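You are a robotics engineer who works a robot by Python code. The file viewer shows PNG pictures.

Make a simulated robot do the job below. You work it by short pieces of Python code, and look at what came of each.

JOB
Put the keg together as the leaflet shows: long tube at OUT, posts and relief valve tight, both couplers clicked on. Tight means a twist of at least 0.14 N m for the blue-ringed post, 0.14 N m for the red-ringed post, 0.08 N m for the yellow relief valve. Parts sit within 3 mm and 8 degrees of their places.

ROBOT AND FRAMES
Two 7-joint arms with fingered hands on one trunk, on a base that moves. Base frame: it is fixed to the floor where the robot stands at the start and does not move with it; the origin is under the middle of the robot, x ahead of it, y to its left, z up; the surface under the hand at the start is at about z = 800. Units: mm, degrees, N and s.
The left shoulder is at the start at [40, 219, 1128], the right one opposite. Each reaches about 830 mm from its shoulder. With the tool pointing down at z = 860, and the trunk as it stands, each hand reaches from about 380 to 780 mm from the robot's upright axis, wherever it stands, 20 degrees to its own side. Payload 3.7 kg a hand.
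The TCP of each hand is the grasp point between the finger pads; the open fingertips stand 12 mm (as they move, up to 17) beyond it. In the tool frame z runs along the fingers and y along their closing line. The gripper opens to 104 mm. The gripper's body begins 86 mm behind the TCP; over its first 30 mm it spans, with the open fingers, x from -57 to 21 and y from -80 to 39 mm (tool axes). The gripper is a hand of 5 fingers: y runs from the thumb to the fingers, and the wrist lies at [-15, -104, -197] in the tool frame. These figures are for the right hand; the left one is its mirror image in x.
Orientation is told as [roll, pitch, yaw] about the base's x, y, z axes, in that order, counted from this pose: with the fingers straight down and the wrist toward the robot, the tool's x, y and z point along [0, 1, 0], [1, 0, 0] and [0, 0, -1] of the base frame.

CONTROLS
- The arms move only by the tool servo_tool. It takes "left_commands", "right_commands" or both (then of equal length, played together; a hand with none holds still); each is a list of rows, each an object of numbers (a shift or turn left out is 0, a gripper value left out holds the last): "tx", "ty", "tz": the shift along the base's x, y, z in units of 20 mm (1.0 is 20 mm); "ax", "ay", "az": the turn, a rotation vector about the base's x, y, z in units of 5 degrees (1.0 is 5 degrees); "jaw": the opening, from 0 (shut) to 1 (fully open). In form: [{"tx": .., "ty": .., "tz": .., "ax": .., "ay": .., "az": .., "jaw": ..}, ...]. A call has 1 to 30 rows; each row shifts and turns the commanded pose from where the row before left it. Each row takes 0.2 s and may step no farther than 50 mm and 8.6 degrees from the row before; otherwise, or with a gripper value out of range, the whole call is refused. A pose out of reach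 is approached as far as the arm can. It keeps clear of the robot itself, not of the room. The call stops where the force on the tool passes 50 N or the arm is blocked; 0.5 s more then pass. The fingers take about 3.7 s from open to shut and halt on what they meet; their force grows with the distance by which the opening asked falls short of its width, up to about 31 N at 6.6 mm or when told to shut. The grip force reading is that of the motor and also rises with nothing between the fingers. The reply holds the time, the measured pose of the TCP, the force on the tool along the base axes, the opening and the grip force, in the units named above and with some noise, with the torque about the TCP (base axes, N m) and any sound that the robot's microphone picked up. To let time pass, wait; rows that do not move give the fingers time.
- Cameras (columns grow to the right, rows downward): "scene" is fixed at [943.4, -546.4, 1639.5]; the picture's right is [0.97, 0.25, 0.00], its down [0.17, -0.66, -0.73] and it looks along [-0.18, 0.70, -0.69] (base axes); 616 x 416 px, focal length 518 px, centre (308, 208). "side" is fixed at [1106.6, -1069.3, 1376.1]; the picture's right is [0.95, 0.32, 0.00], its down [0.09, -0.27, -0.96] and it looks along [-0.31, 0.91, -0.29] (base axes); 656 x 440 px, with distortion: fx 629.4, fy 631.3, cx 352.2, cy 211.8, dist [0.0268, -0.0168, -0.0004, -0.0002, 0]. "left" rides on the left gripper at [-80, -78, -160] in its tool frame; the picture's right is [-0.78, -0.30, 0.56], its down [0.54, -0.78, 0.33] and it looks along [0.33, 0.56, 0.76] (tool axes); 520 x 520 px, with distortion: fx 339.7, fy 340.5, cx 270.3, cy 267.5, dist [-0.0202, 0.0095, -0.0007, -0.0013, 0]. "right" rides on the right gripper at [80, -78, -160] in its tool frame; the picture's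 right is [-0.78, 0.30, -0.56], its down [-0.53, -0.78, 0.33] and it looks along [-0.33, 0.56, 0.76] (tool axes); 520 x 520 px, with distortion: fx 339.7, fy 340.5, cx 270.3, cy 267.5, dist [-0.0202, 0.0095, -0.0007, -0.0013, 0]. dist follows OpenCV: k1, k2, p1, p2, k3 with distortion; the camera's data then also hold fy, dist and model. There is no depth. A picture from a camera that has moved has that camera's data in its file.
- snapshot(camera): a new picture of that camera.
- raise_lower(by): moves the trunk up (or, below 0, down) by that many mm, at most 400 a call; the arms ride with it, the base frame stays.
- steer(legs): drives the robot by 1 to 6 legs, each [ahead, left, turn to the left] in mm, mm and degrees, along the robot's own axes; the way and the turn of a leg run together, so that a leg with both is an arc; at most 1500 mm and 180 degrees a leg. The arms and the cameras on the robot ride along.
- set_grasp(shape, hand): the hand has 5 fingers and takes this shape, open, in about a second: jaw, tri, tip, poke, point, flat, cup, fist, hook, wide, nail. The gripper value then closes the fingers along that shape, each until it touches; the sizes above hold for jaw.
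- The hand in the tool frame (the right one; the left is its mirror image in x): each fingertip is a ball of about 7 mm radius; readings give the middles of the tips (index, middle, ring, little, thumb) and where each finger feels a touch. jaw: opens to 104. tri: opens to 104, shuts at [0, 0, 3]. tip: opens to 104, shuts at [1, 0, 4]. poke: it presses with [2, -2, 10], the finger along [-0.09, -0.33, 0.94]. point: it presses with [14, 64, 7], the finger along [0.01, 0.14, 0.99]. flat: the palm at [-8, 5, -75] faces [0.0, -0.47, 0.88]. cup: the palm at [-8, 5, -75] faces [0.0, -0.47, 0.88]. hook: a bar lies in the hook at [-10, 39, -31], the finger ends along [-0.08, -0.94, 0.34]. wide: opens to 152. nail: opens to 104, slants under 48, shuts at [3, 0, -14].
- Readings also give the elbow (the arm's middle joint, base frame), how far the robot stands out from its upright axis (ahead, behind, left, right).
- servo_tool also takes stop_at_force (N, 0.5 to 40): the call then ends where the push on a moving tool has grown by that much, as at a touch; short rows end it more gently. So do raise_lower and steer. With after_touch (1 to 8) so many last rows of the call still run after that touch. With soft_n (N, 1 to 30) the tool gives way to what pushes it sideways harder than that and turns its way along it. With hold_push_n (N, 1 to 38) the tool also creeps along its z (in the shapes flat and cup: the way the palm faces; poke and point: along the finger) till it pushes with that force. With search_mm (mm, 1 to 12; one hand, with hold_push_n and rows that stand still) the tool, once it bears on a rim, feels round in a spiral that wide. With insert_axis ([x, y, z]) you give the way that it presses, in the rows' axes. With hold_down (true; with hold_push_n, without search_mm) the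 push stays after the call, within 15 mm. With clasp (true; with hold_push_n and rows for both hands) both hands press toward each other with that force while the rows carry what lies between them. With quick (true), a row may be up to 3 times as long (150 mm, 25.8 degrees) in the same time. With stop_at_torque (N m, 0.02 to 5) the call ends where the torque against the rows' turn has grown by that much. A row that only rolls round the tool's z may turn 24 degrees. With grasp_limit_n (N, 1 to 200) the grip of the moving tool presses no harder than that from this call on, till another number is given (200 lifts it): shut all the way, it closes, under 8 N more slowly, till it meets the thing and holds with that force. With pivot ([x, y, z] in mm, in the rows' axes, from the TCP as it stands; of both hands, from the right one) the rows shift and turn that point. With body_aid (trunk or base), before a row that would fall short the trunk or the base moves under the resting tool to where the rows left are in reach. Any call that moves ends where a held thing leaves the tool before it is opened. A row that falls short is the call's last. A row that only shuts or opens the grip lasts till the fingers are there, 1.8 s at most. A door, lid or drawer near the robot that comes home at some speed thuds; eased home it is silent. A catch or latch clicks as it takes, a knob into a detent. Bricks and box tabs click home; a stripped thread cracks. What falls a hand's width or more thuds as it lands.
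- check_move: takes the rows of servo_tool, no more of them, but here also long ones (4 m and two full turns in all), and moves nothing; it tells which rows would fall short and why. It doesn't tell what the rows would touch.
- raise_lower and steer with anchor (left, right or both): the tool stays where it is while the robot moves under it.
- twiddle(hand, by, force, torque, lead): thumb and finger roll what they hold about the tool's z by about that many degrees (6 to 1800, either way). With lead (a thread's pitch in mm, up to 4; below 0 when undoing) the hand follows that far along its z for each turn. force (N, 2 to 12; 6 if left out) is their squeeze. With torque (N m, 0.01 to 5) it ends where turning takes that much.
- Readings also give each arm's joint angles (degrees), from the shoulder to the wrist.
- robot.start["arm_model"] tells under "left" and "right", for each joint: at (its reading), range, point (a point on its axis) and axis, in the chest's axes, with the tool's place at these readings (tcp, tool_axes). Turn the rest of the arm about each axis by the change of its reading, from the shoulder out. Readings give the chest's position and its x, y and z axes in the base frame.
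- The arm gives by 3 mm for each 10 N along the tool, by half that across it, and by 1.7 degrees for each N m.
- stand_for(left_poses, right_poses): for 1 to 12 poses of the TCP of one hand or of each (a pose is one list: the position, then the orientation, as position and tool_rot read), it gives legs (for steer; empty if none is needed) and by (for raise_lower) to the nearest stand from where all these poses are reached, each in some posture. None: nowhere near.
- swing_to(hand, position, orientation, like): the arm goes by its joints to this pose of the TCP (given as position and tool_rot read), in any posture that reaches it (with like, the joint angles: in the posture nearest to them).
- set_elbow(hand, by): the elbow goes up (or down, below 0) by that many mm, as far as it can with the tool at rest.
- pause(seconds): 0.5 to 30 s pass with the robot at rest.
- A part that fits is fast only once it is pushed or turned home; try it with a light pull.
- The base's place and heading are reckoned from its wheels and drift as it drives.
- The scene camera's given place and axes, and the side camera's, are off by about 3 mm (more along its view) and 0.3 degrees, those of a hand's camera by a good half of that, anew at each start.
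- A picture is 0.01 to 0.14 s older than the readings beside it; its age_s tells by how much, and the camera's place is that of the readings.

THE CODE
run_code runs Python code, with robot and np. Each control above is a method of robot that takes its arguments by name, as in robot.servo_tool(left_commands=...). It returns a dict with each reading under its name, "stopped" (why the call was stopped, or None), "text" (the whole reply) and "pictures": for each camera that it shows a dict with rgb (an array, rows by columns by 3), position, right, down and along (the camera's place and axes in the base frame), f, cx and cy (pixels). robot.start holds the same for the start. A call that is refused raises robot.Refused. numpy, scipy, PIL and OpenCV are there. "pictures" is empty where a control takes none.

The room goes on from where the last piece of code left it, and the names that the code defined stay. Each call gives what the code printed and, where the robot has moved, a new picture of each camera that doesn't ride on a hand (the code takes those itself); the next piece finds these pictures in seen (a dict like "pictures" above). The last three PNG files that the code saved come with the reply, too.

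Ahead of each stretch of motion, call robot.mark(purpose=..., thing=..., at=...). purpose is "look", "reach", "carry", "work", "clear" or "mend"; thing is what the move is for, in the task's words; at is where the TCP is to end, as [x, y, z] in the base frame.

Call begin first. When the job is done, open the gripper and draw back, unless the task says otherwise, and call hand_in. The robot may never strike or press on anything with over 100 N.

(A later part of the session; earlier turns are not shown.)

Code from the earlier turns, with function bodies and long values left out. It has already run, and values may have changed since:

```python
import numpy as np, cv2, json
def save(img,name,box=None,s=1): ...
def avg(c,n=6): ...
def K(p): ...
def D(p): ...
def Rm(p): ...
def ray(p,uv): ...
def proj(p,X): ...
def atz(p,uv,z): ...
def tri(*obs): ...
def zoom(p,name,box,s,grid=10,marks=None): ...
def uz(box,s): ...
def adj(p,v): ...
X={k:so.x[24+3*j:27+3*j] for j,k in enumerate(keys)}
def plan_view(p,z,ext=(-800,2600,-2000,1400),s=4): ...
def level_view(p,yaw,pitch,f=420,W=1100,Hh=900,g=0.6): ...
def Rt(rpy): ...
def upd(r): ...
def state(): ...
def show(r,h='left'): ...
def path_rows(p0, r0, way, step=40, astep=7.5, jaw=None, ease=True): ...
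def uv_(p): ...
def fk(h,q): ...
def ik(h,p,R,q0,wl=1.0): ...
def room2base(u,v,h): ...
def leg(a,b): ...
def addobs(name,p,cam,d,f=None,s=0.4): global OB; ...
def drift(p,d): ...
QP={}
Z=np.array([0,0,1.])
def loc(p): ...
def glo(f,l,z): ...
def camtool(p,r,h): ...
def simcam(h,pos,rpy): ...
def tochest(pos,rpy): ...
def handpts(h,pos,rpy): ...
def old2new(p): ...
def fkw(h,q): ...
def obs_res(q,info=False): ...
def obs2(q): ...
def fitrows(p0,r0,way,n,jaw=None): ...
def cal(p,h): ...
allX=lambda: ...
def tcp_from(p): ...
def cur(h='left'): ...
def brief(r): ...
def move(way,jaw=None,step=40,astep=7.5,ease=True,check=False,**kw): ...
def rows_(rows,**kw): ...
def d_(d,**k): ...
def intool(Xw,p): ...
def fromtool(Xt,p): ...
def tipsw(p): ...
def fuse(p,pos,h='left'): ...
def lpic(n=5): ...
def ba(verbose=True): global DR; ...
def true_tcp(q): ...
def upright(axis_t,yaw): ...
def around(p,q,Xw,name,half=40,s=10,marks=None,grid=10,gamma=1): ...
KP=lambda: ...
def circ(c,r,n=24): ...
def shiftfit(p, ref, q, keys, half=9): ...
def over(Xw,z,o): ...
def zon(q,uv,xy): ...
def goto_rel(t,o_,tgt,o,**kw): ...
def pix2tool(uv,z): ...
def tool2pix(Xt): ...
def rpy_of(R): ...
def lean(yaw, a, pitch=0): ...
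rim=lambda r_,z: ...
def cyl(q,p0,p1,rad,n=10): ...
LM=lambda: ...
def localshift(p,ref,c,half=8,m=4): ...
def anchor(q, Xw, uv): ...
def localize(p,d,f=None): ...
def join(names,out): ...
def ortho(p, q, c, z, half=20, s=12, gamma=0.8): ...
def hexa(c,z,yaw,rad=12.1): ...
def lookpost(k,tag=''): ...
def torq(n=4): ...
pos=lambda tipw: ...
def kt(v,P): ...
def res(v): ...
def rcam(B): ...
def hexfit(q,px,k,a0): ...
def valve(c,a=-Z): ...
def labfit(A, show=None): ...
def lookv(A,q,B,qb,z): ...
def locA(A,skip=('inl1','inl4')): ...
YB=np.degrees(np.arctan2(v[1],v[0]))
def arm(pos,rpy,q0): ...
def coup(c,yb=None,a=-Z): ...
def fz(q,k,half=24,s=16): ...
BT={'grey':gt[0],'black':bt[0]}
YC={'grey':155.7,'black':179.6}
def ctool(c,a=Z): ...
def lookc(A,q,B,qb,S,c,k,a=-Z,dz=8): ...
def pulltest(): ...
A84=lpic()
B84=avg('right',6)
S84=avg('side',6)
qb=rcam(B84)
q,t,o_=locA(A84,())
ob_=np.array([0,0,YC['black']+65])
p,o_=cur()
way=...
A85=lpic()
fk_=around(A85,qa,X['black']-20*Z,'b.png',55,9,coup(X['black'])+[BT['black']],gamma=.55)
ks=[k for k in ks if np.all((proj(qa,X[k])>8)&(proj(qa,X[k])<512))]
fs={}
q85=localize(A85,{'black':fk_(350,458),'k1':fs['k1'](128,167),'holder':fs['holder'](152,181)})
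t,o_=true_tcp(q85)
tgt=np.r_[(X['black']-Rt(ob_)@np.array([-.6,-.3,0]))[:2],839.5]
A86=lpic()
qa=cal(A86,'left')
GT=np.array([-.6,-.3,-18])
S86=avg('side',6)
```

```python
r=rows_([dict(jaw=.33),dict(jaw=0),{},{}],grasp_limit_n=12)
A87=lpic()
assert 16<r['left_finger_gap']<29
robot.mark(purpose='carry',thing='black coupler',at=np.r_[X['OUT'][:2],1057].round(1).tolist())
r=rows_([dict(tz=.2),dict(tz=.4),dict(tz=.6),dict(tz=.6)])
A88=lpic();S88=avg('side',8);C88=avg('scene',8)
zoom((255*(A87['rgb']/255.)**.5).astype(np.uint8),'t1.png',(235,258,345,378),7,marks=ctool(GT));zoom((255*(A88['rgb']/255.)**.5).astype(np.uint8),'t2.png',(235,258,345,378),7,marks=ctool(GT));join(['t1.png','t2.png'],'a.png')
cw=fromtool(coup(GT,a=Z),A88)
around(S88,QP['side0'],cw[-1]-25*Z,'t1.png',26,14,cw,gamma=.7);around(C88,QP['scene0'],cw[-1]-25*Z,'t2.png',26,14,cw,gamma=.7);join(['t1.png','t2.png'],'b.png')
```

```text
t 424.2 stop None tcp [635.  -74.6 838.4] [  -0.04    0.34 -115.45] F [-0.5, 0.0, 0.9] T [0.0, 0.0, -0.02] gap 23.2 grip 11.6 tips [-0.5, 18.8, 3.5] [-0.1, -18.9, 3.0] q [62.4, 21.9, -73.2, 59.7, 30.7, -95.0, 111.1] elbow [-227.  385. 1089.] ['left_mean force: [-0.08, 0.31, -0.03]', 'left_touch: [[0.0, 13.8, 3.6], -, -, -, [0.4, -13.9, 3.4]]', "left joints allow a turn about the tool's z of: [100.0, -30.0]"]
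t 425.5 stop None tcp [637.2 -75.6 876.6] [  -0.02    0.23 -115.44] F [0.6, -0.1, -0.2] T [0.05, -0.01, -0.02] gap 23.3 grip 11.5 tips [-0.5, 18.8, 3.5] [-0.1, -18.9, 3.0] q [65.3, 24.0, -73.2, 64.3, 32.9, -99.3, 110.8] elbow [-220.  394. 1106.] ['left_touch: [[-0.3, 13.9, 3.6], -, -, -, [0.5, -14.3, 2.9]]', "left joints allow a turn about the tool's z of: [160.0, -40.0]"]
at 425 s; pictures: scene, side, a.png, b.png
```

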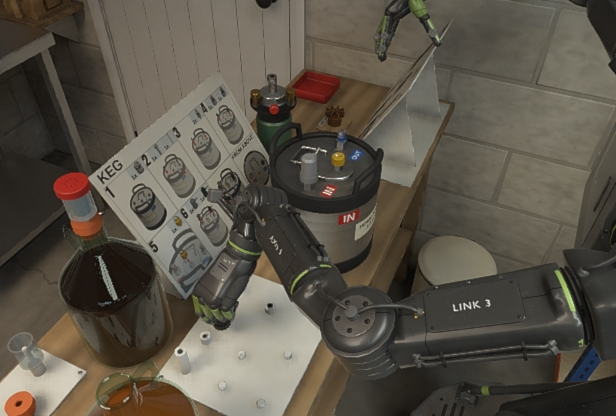

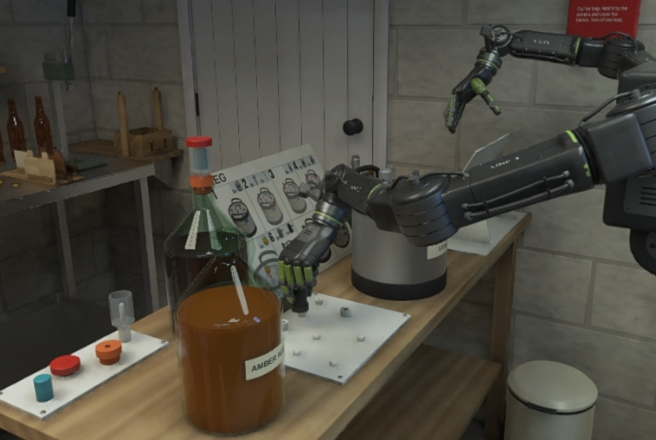

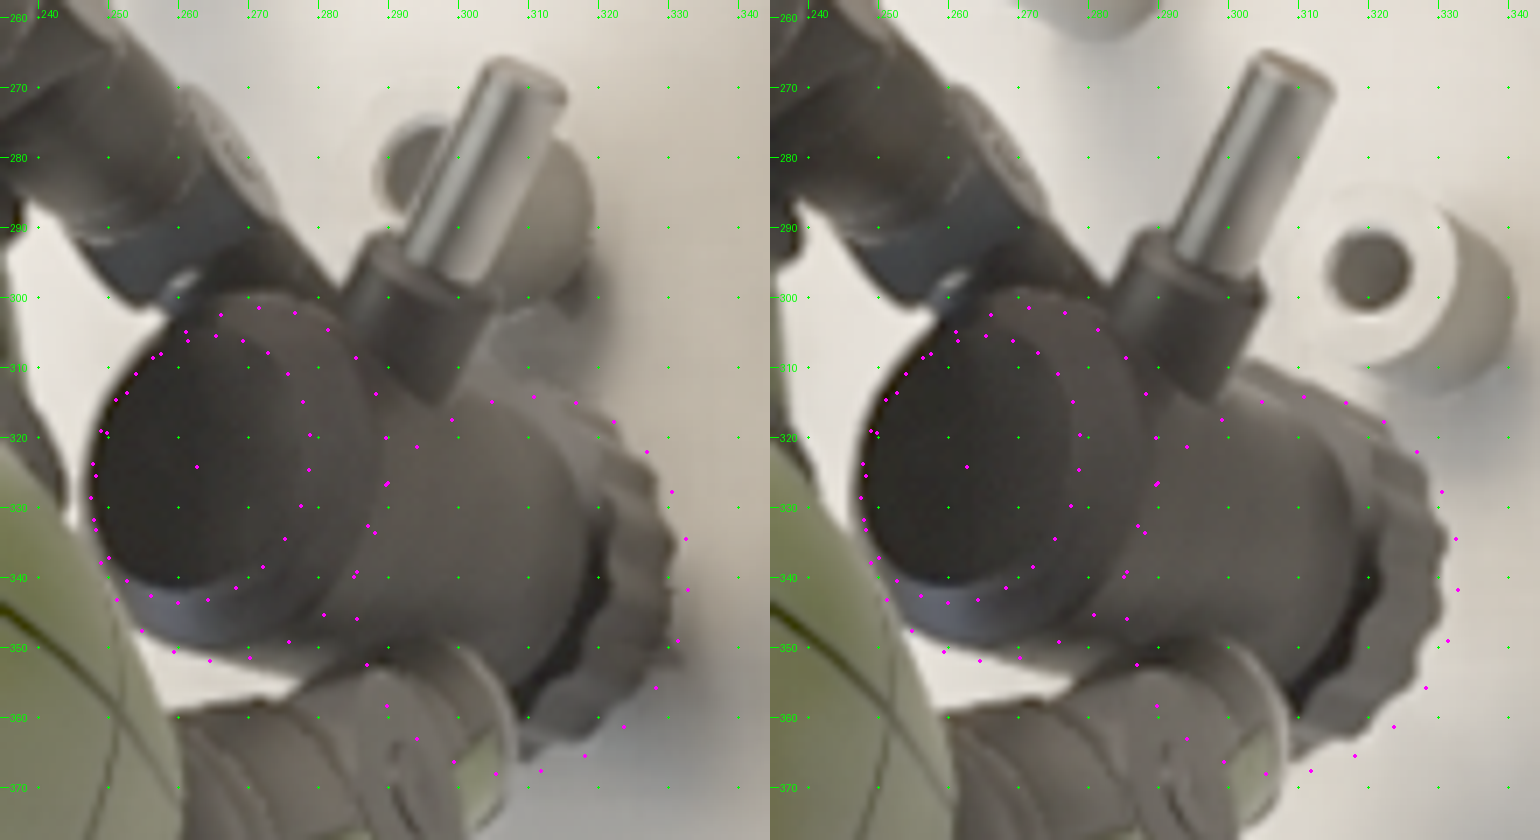

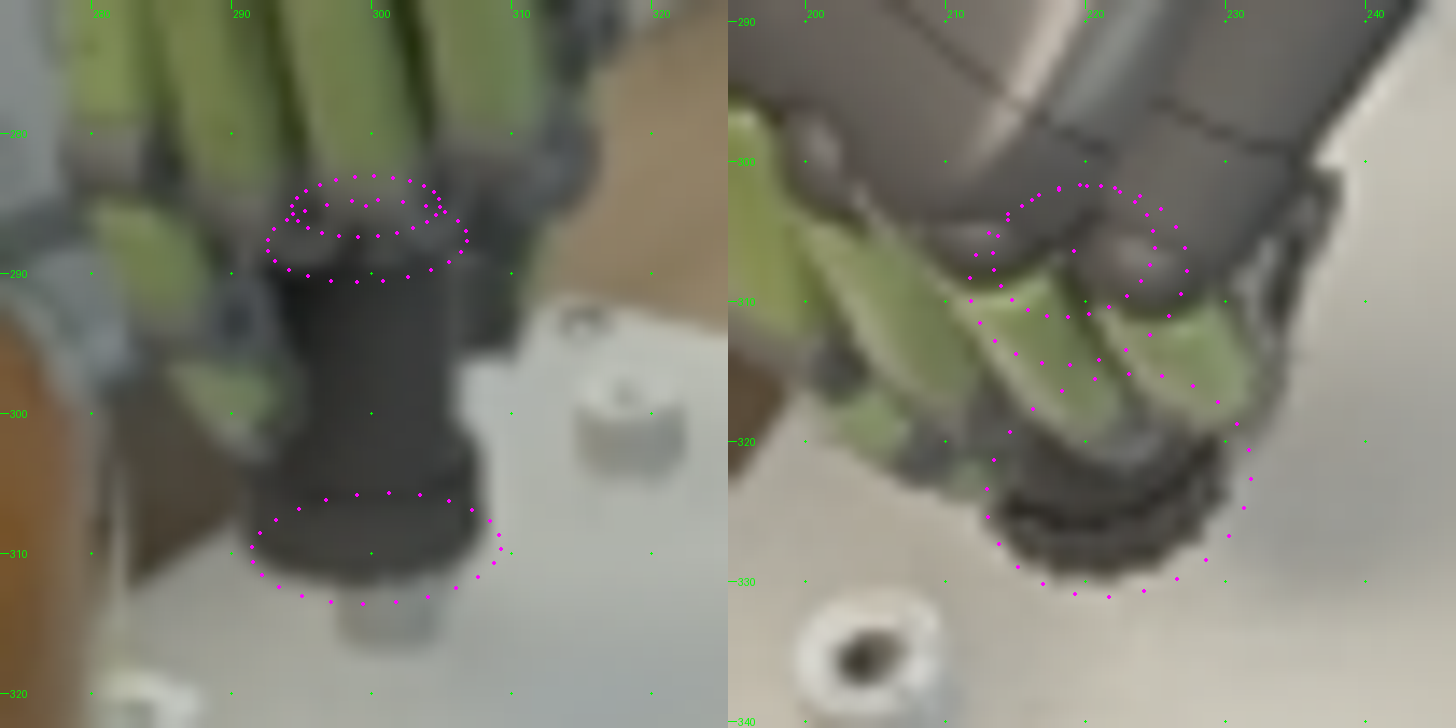

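```python
top=pix2tool((262.5,322.6),-18.2);bot=np.array([-.3,.2,32.]);print(top)
v=pix2tool((310,267.5),-13.2)-top;rel=np.degrees(np.arctan2(-v[0],v[1]));print('barb cw of fingers',rel)
oi=np.array([0,0,YB+rel]);GX=bot
hov=over(X['OUT'],1045.3+32+14,oi);print(oi,hov)
p,o_=cur()
way=[(np.r_[p[:2]+[6,6],1000],[0,0,228]),(glo(35,200,1122),[0,0,186]),(glo(5,40,1132),[0,0,153]),(glo(-4,-48,1122),oi),(hov,oi)]
r=move(way,step=34,check=True)
A89=lpic();B89=avg('right',6);S89=avg('side',6);C89=avg('scene',6);qb=rcam(B89)
q,t,o_=locA(A89,())
lookc(A89,q,B89,qb,S89,t+Rt(o_)@top,'OUT',Rt(o_)@(bot-top),dz=25)
zoom(A89,'c.png',(0,0,520,520),2,grid=0,marks=proj(q,KP()))
```

```text
[ -0.89422274   0.48564253 -18.2       ]
barb cw of fingers 65.70523721765078
[  0.           0.         144.91301224] [ 755.40503141  291.05209456 1091.3       ]
aim [ 755.4  291.1 1091.3] 19 t 429.8 stop None tcp [ 752.5  292.4 1091.7] [ -0.17   0.03 145.07] F [0.8, 0.1, 0.1] T [-0.02, 0.01, 0.0] gap 23.3 grip 12.0 tips [-0.5, 18.8, 3.5] [-0.1, -18.9, 3.0] q [85.4, 0.5, -70.3, 76.1, 53.5, -81.9, 45.8] elbow [-181.  265. 1204.] ['left_touch: [[-0.2, 14.0, 4.0], -, -, -, [0.2, -13.2, 3.2]]', "left joints allow a turn about the tool's z of: [80.0, -70.0]"]
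right shift [0.15 0.15] keg (array([0.2, 0.3]), 0.69) (array([-0.5,  4.1]), 0.77)
{'outl': [-0.2, -1.3], 'outl2': [-0.6, -1.7], 'outl4': [-1.0, -1.2], 'outl3': [-0.7, -0.9]}
loc [ 0.17  0.48 -0.62  0.03 -0.01 -0.  ] res 0.3
[ 753.53098355  291.72589486 1091.55053361] [ -0.16372745   0.05967902 145.07903364]
at 430 s; pictures: scene, side, a.png, b.png, c.png
```

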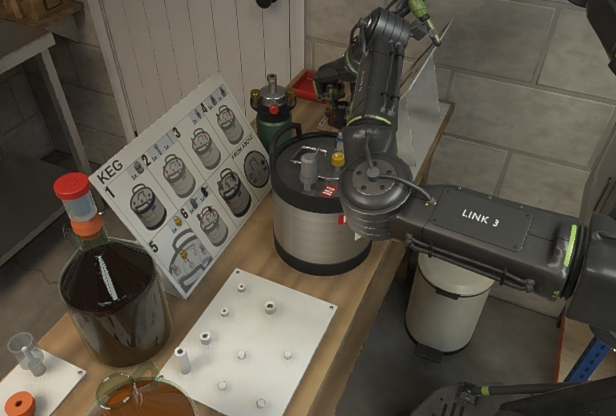

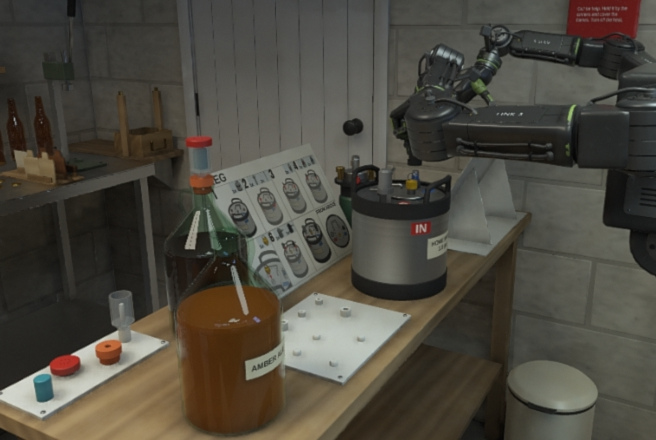

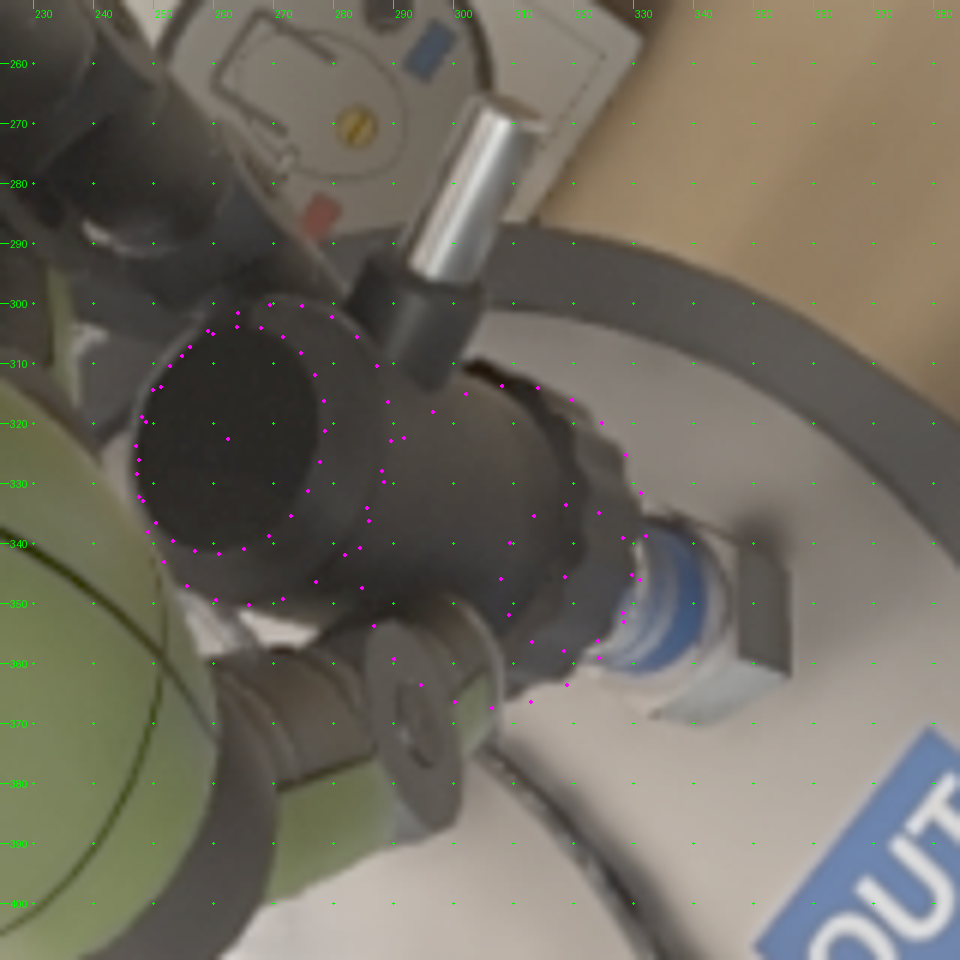

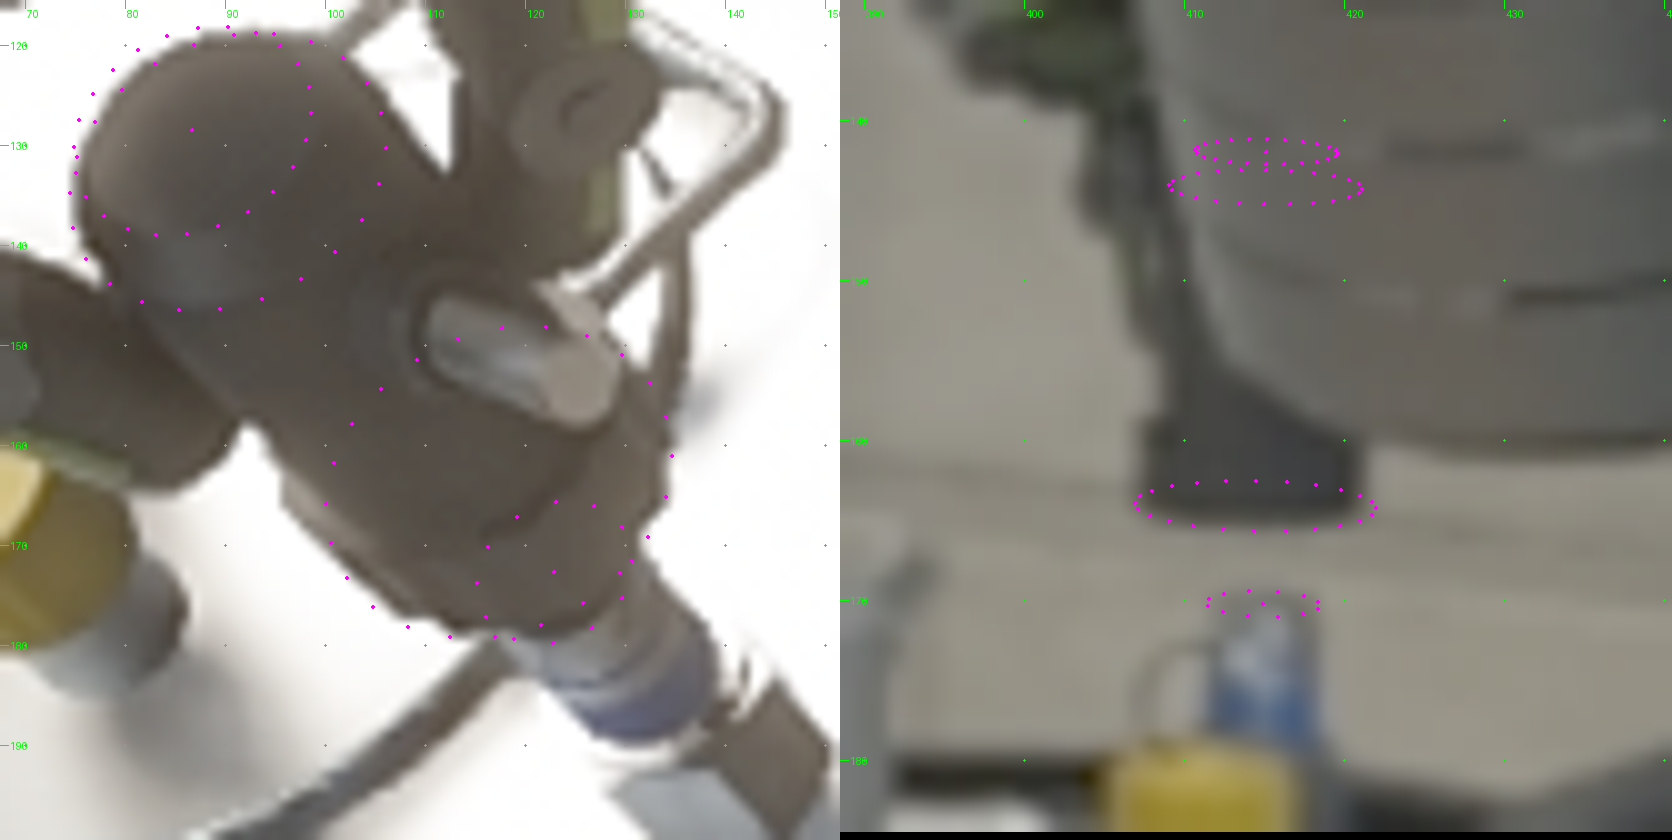

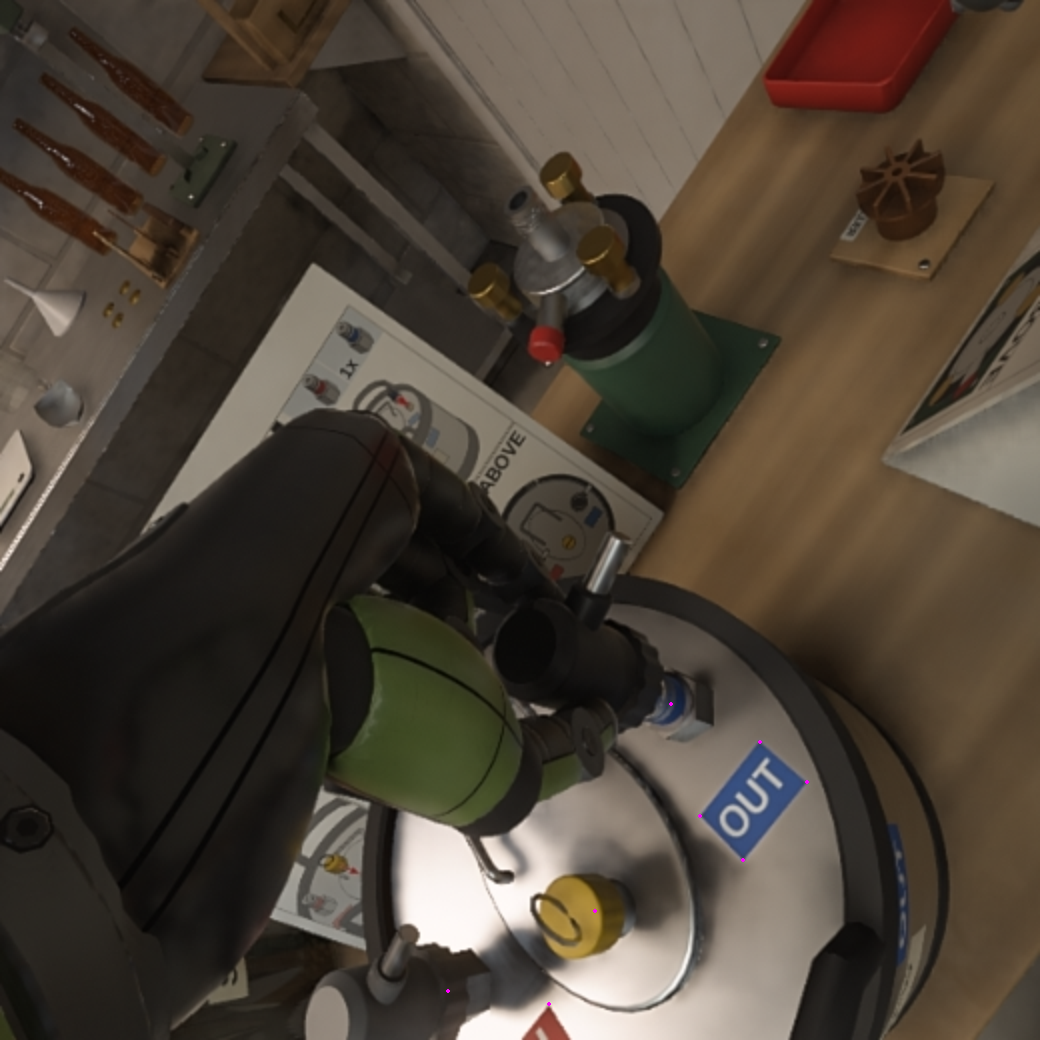

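```python
bot=np.array([-.3,.4,32.]);GX=bot
oi=upright(bot-top,YB+rel)
tgt=over(X['OUT']+[.3,-.1,0],1045.3+32+4,oi);print(oi,tgt-t)
r=goto_rel(t,o_,tgt,oi,step=5,extra=[dict(tz=-.125)]*9,stop_at_force=4)
A90=lpic();B90=avg('right',6);S90=avg('side',6);qb=rcam(B90)
q,t,o_=locA(A90,());print('bottom',t+Rt(o_)@bot-np.r_[X['OUT'][:2],0])
lookc(A90,q,B90,qb,S90,t+Rt(o_)@top,'OUT',Rt(o_)@(bot-top),dz=12)
```

```text
[ -0.67818456  -0.09774117 144.91359071] [  2.16466562  -1.2300525  -10.25053361]
t 432.9 stop None tcp [ 755.2  291.  1059.5] [ -0.03  -0.05 145.07] F [0.4, -0.2, 2.4] T [-0.02, 0.01, 0.04] gap 23.5 grip 11.7 tips [-0.5, 18.8, 3.5] [-0.1, -18.9, 3.0] q [82.6, 1.6, -73.2, 77.9, 51.5, -79.1, 47.9] elbow [-183.  271. 1190.] ['left_touch: [[0.0, 13.5, 3.5], -, -, -, [-0.5, -14.3, 2.7]]', "left joints allow a turn about the tool's z of: [80.0, -70.0]"]
right shift [0.1 0.1] keg (array([0.3, 0.1]), 0.69) (array([-3.7,  0.3]), 0.71)
{'outl': [-1.5, -2.9], 'outl2': [-1.7, -3.8], 'outl4': [-2.6, -2.8], 'outl3': [-1.7, -2.7]}
loc [ 0.72  1.17 -1.16  0.05 -0.03 -0.  ] res 0.6
[ 756.1823339   291.16049306 1058.9700194 ] [ -0.04105806   0.0076587  145.09139275]
bottom [   0.62879756    0.2392351  1026.97018941]
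at 433 s; pictures: scene, side, a.png, b.png
```

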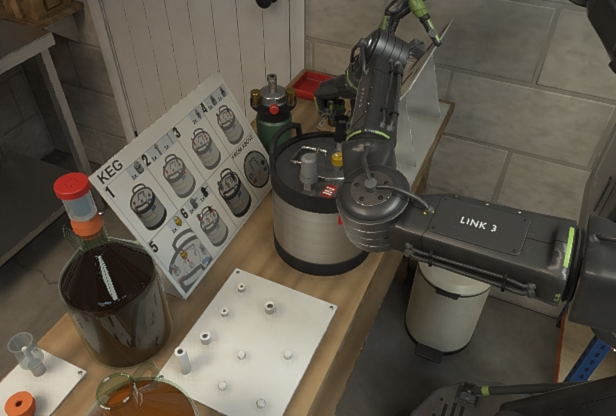

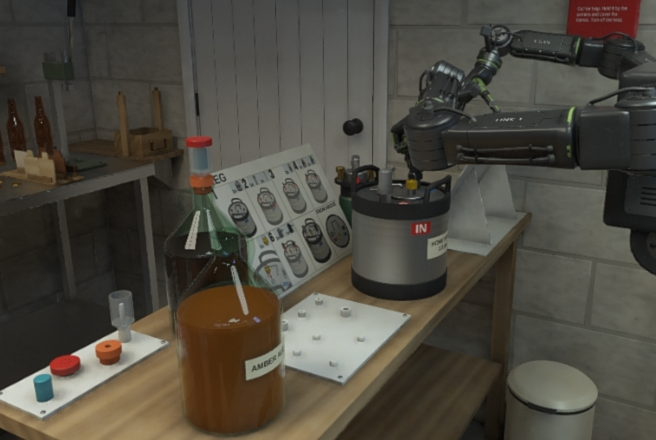

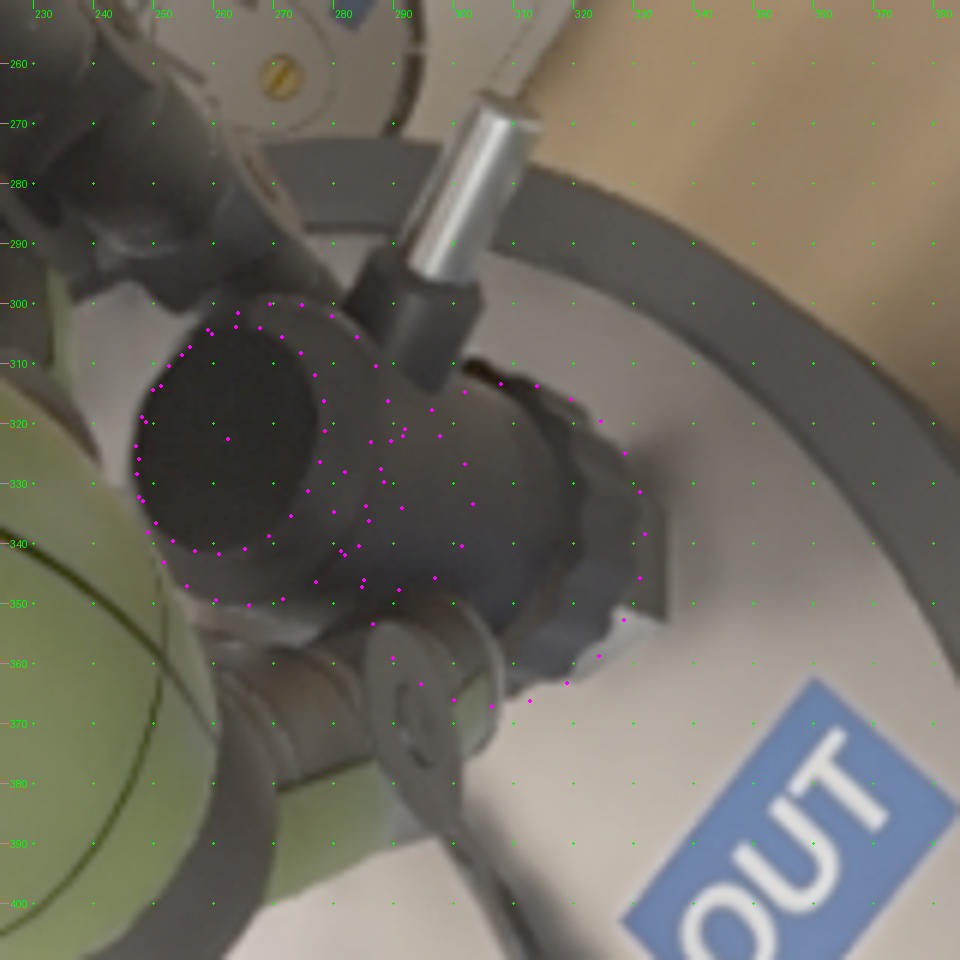

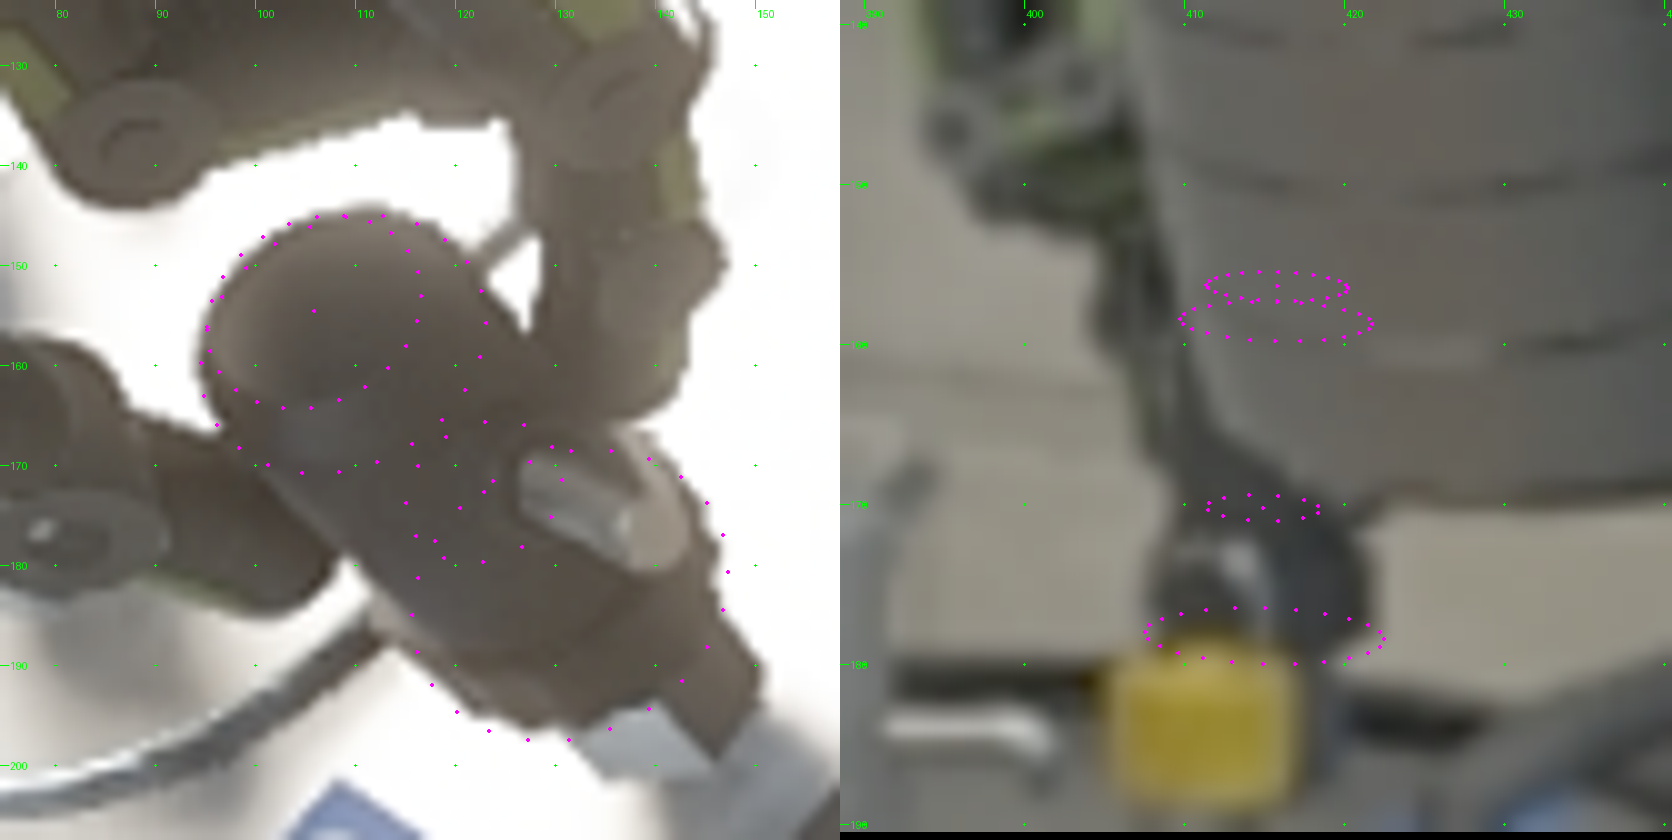

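```python
robot.mark(purpose='work',thing='black coupler',at=over(X['OUT'],1056,oi).round(1).tolist())
r=rows_([dict(tz=-.05,jaw=0)]+[dict(tz=-.075)]*7,grasp_limit_n=22,stop_at_force=18)
print(r.get('heard'))
A91=lpic();B91=avg('right',6);S91=avg('side',6);qb=rcam(B91)
q,t,o_=locA(A91,());print('bottom',t+Rt(o_)@bot-np.r_[X['OUT'][:2],0])
lookc(A91,q,B91,qb,S91,np.r_[X['OUT'][:2],1075.3],'OUT',dz=12)
```

```text
t 434.6 stop None tcp [ 755.7  290.5 1056.7] [ -0.48  -0.42 144.91] F [0.0, -2.2, 17.2] T [-0.04, -0.02, 0.0] gap 22.3 grip 22.1 tips [0.0, 18.2, 3.1] [-0.3, -18.5, 3.4] q [81.9, 1.8, -73.1, 78.0, 51.1, -78.3, 47.8] elbow [-184.  272. 1184.] ['left_touch: [[0.1, 13.8, 4.5], -, -, -, [0.5, -13.9, 2.8]]', "left joints allow a turn about the tool's z of: [80.0, -70.0]", 'heard: snap']
snap
right shift [0.6 0.1] keg (array([ 0.9, -0.1]), 0.69) (array([-8., -3.]), 0.71)
{'outl': [-0.2, -0.9], 'outl2': [-0.4, -1.1], 'outl4': [-0.9, -0.5], 'outl3': [-0.4, -0.5]}
loc [ 0.14  0.19 -0.53  0.02 -0.01  0.  ] res 0.3
[ 756.74417395  291.31922251 1057.04913551] [ -0.48370615  -0.40328949 144.91617271]
bottom [   1.14644371    0.73258109 1025.05641657]
at 435 s; pictures: scene, side, a.png, b.png
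```

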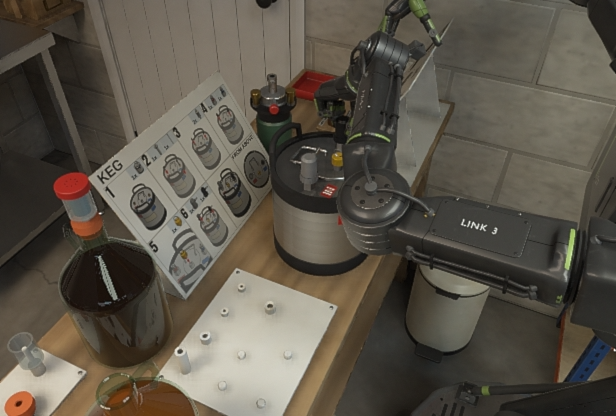

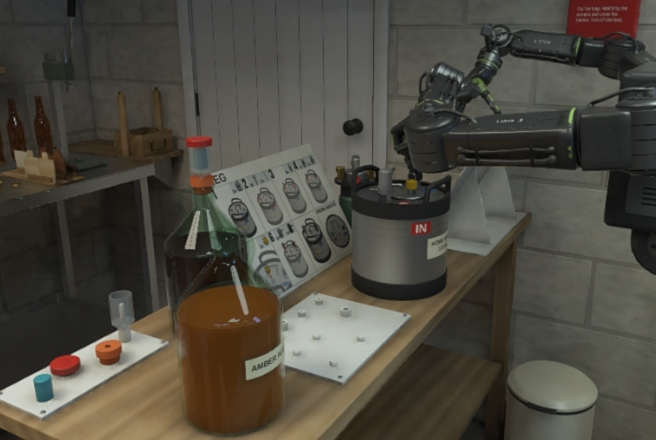

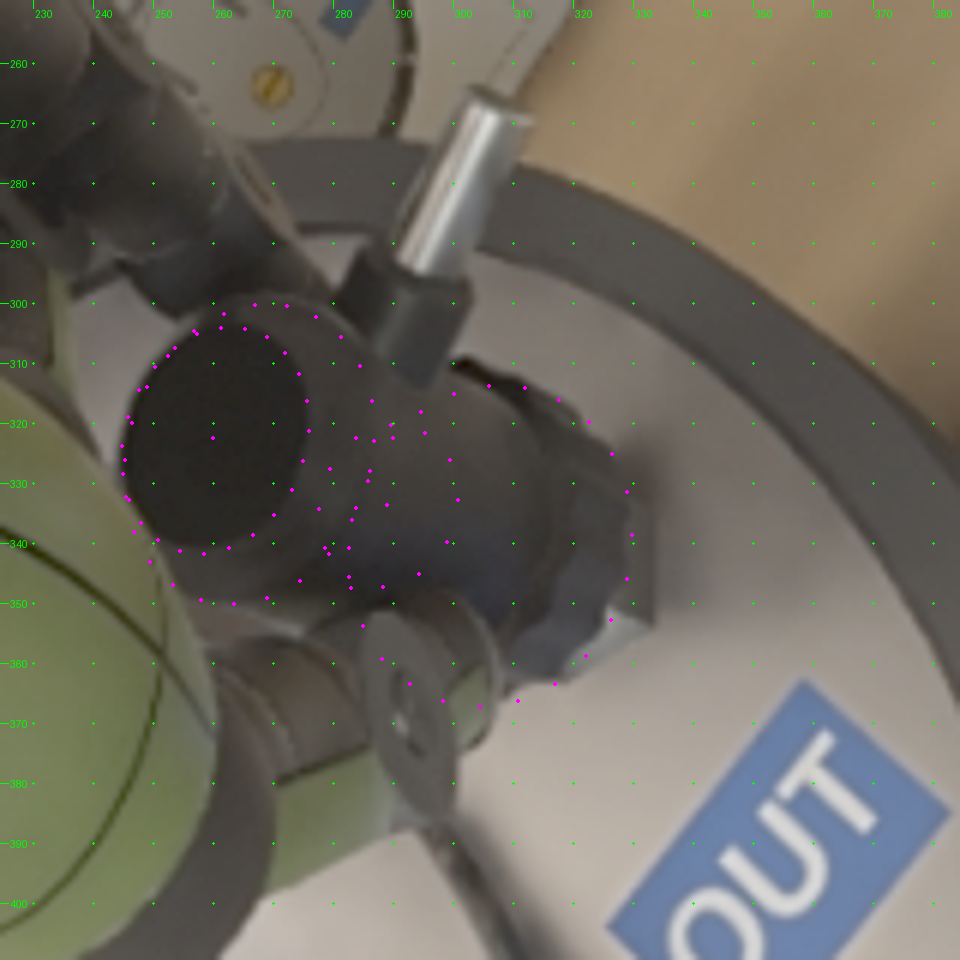

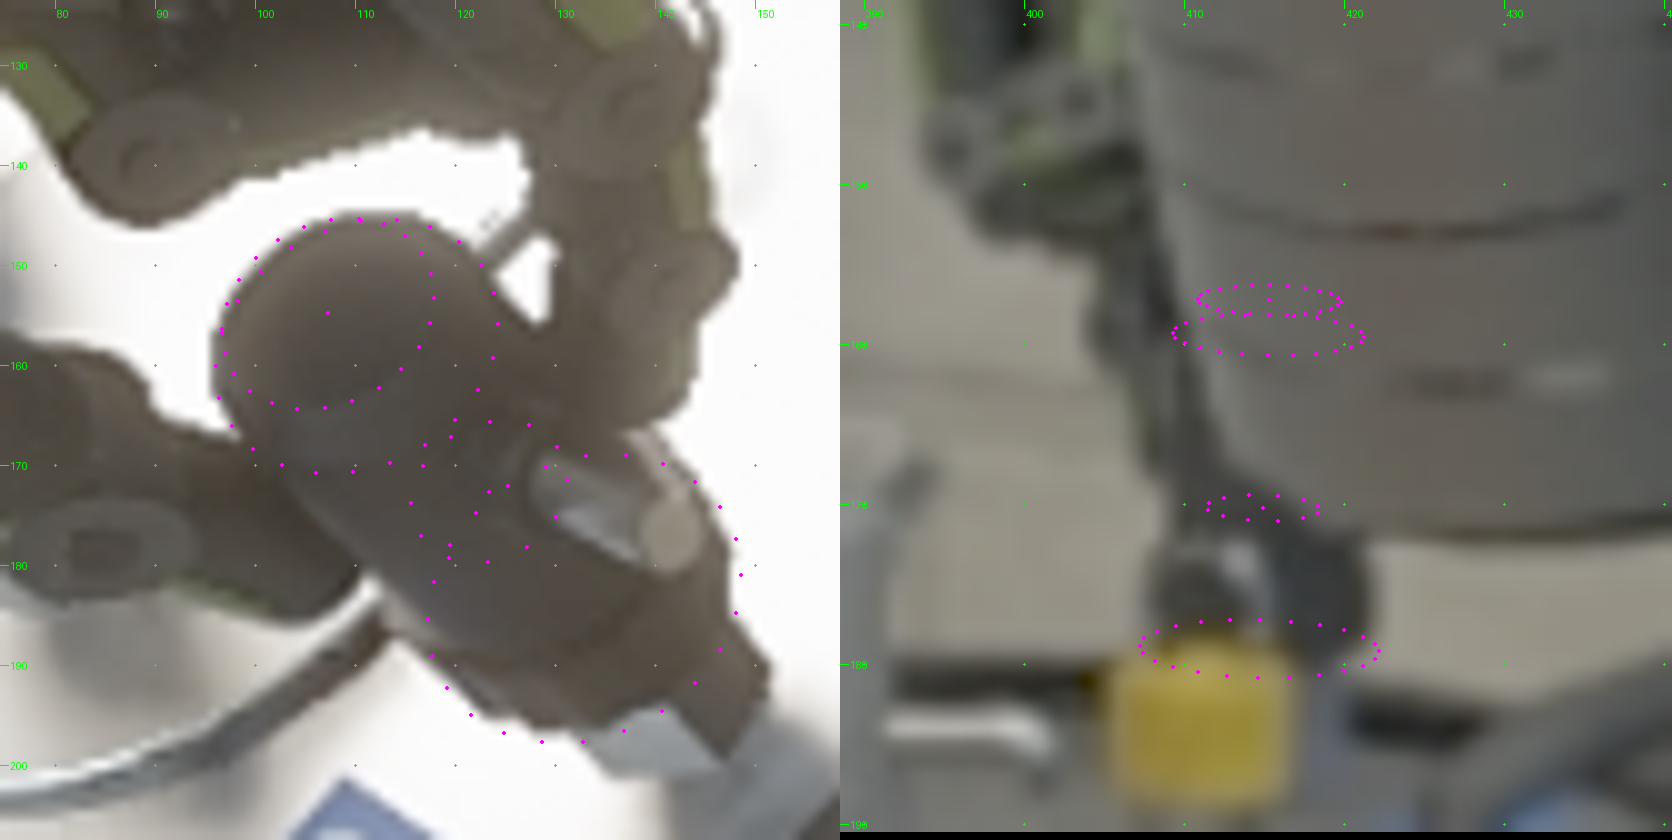

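```python
r=rows_([dict(tz=.13)]*4+[dict(tz=.06)]*4+[{},{}],stop_at_force=25)
A92=lpic();B92=avg('right',6);S92=avg('side',6);qb=rcam(B92)
q,t,o_=locA(A92,())
lookc(A92,q,B92,qb,S92,np.r_[X['OUT'][:2],1075.3],'OUT',dz=12)
```

```text
t 436.8 stop None tcp [ 755.5  290.7 1057. ] [ -0.49   0.24 145.05] F [0.1, 0.7, -8.9] T [0.01, 0.03, -0.04] gap 21.0 grip 21.8 tips [0.0, 18.2, 3.1] [-0.3, -18.5, 3.4] q [82.3, 1.8, -72.7, 78.4, 51.6, -79.4, 47.8] elbow [-186.  274. 1186.] ['left_mean force: [-0.33, 1.3, -7.58]', 'left_touch: [[-0.2, 13.8, 4.5], -, -, -, [-0.6, -13.1, 3.0]]', "left joints allow a turn about the tool's z of: [80.0, -70.0]"]
right shift [-0.3  0.1] keg (array([-0.5,  0.4]), 0.69) (array([-4.2,  0.8]), 0.71)
{'outl': [0.0, -0.8], 'outl2': [-0.0, -1.6], 'outl4': [-0.9, -0.5], 'outl3': [-0.3, -0.4]}
loc [-0.01  0.18 -0.73  0.02 -0.   -0.  ] res 0.6
[ 756.28392862  290.83691489 1058.09138439] [ -0.48499884   0.25649738 145.05747795]
at 437 s; pictures: scene, side, a.png, b.png
```

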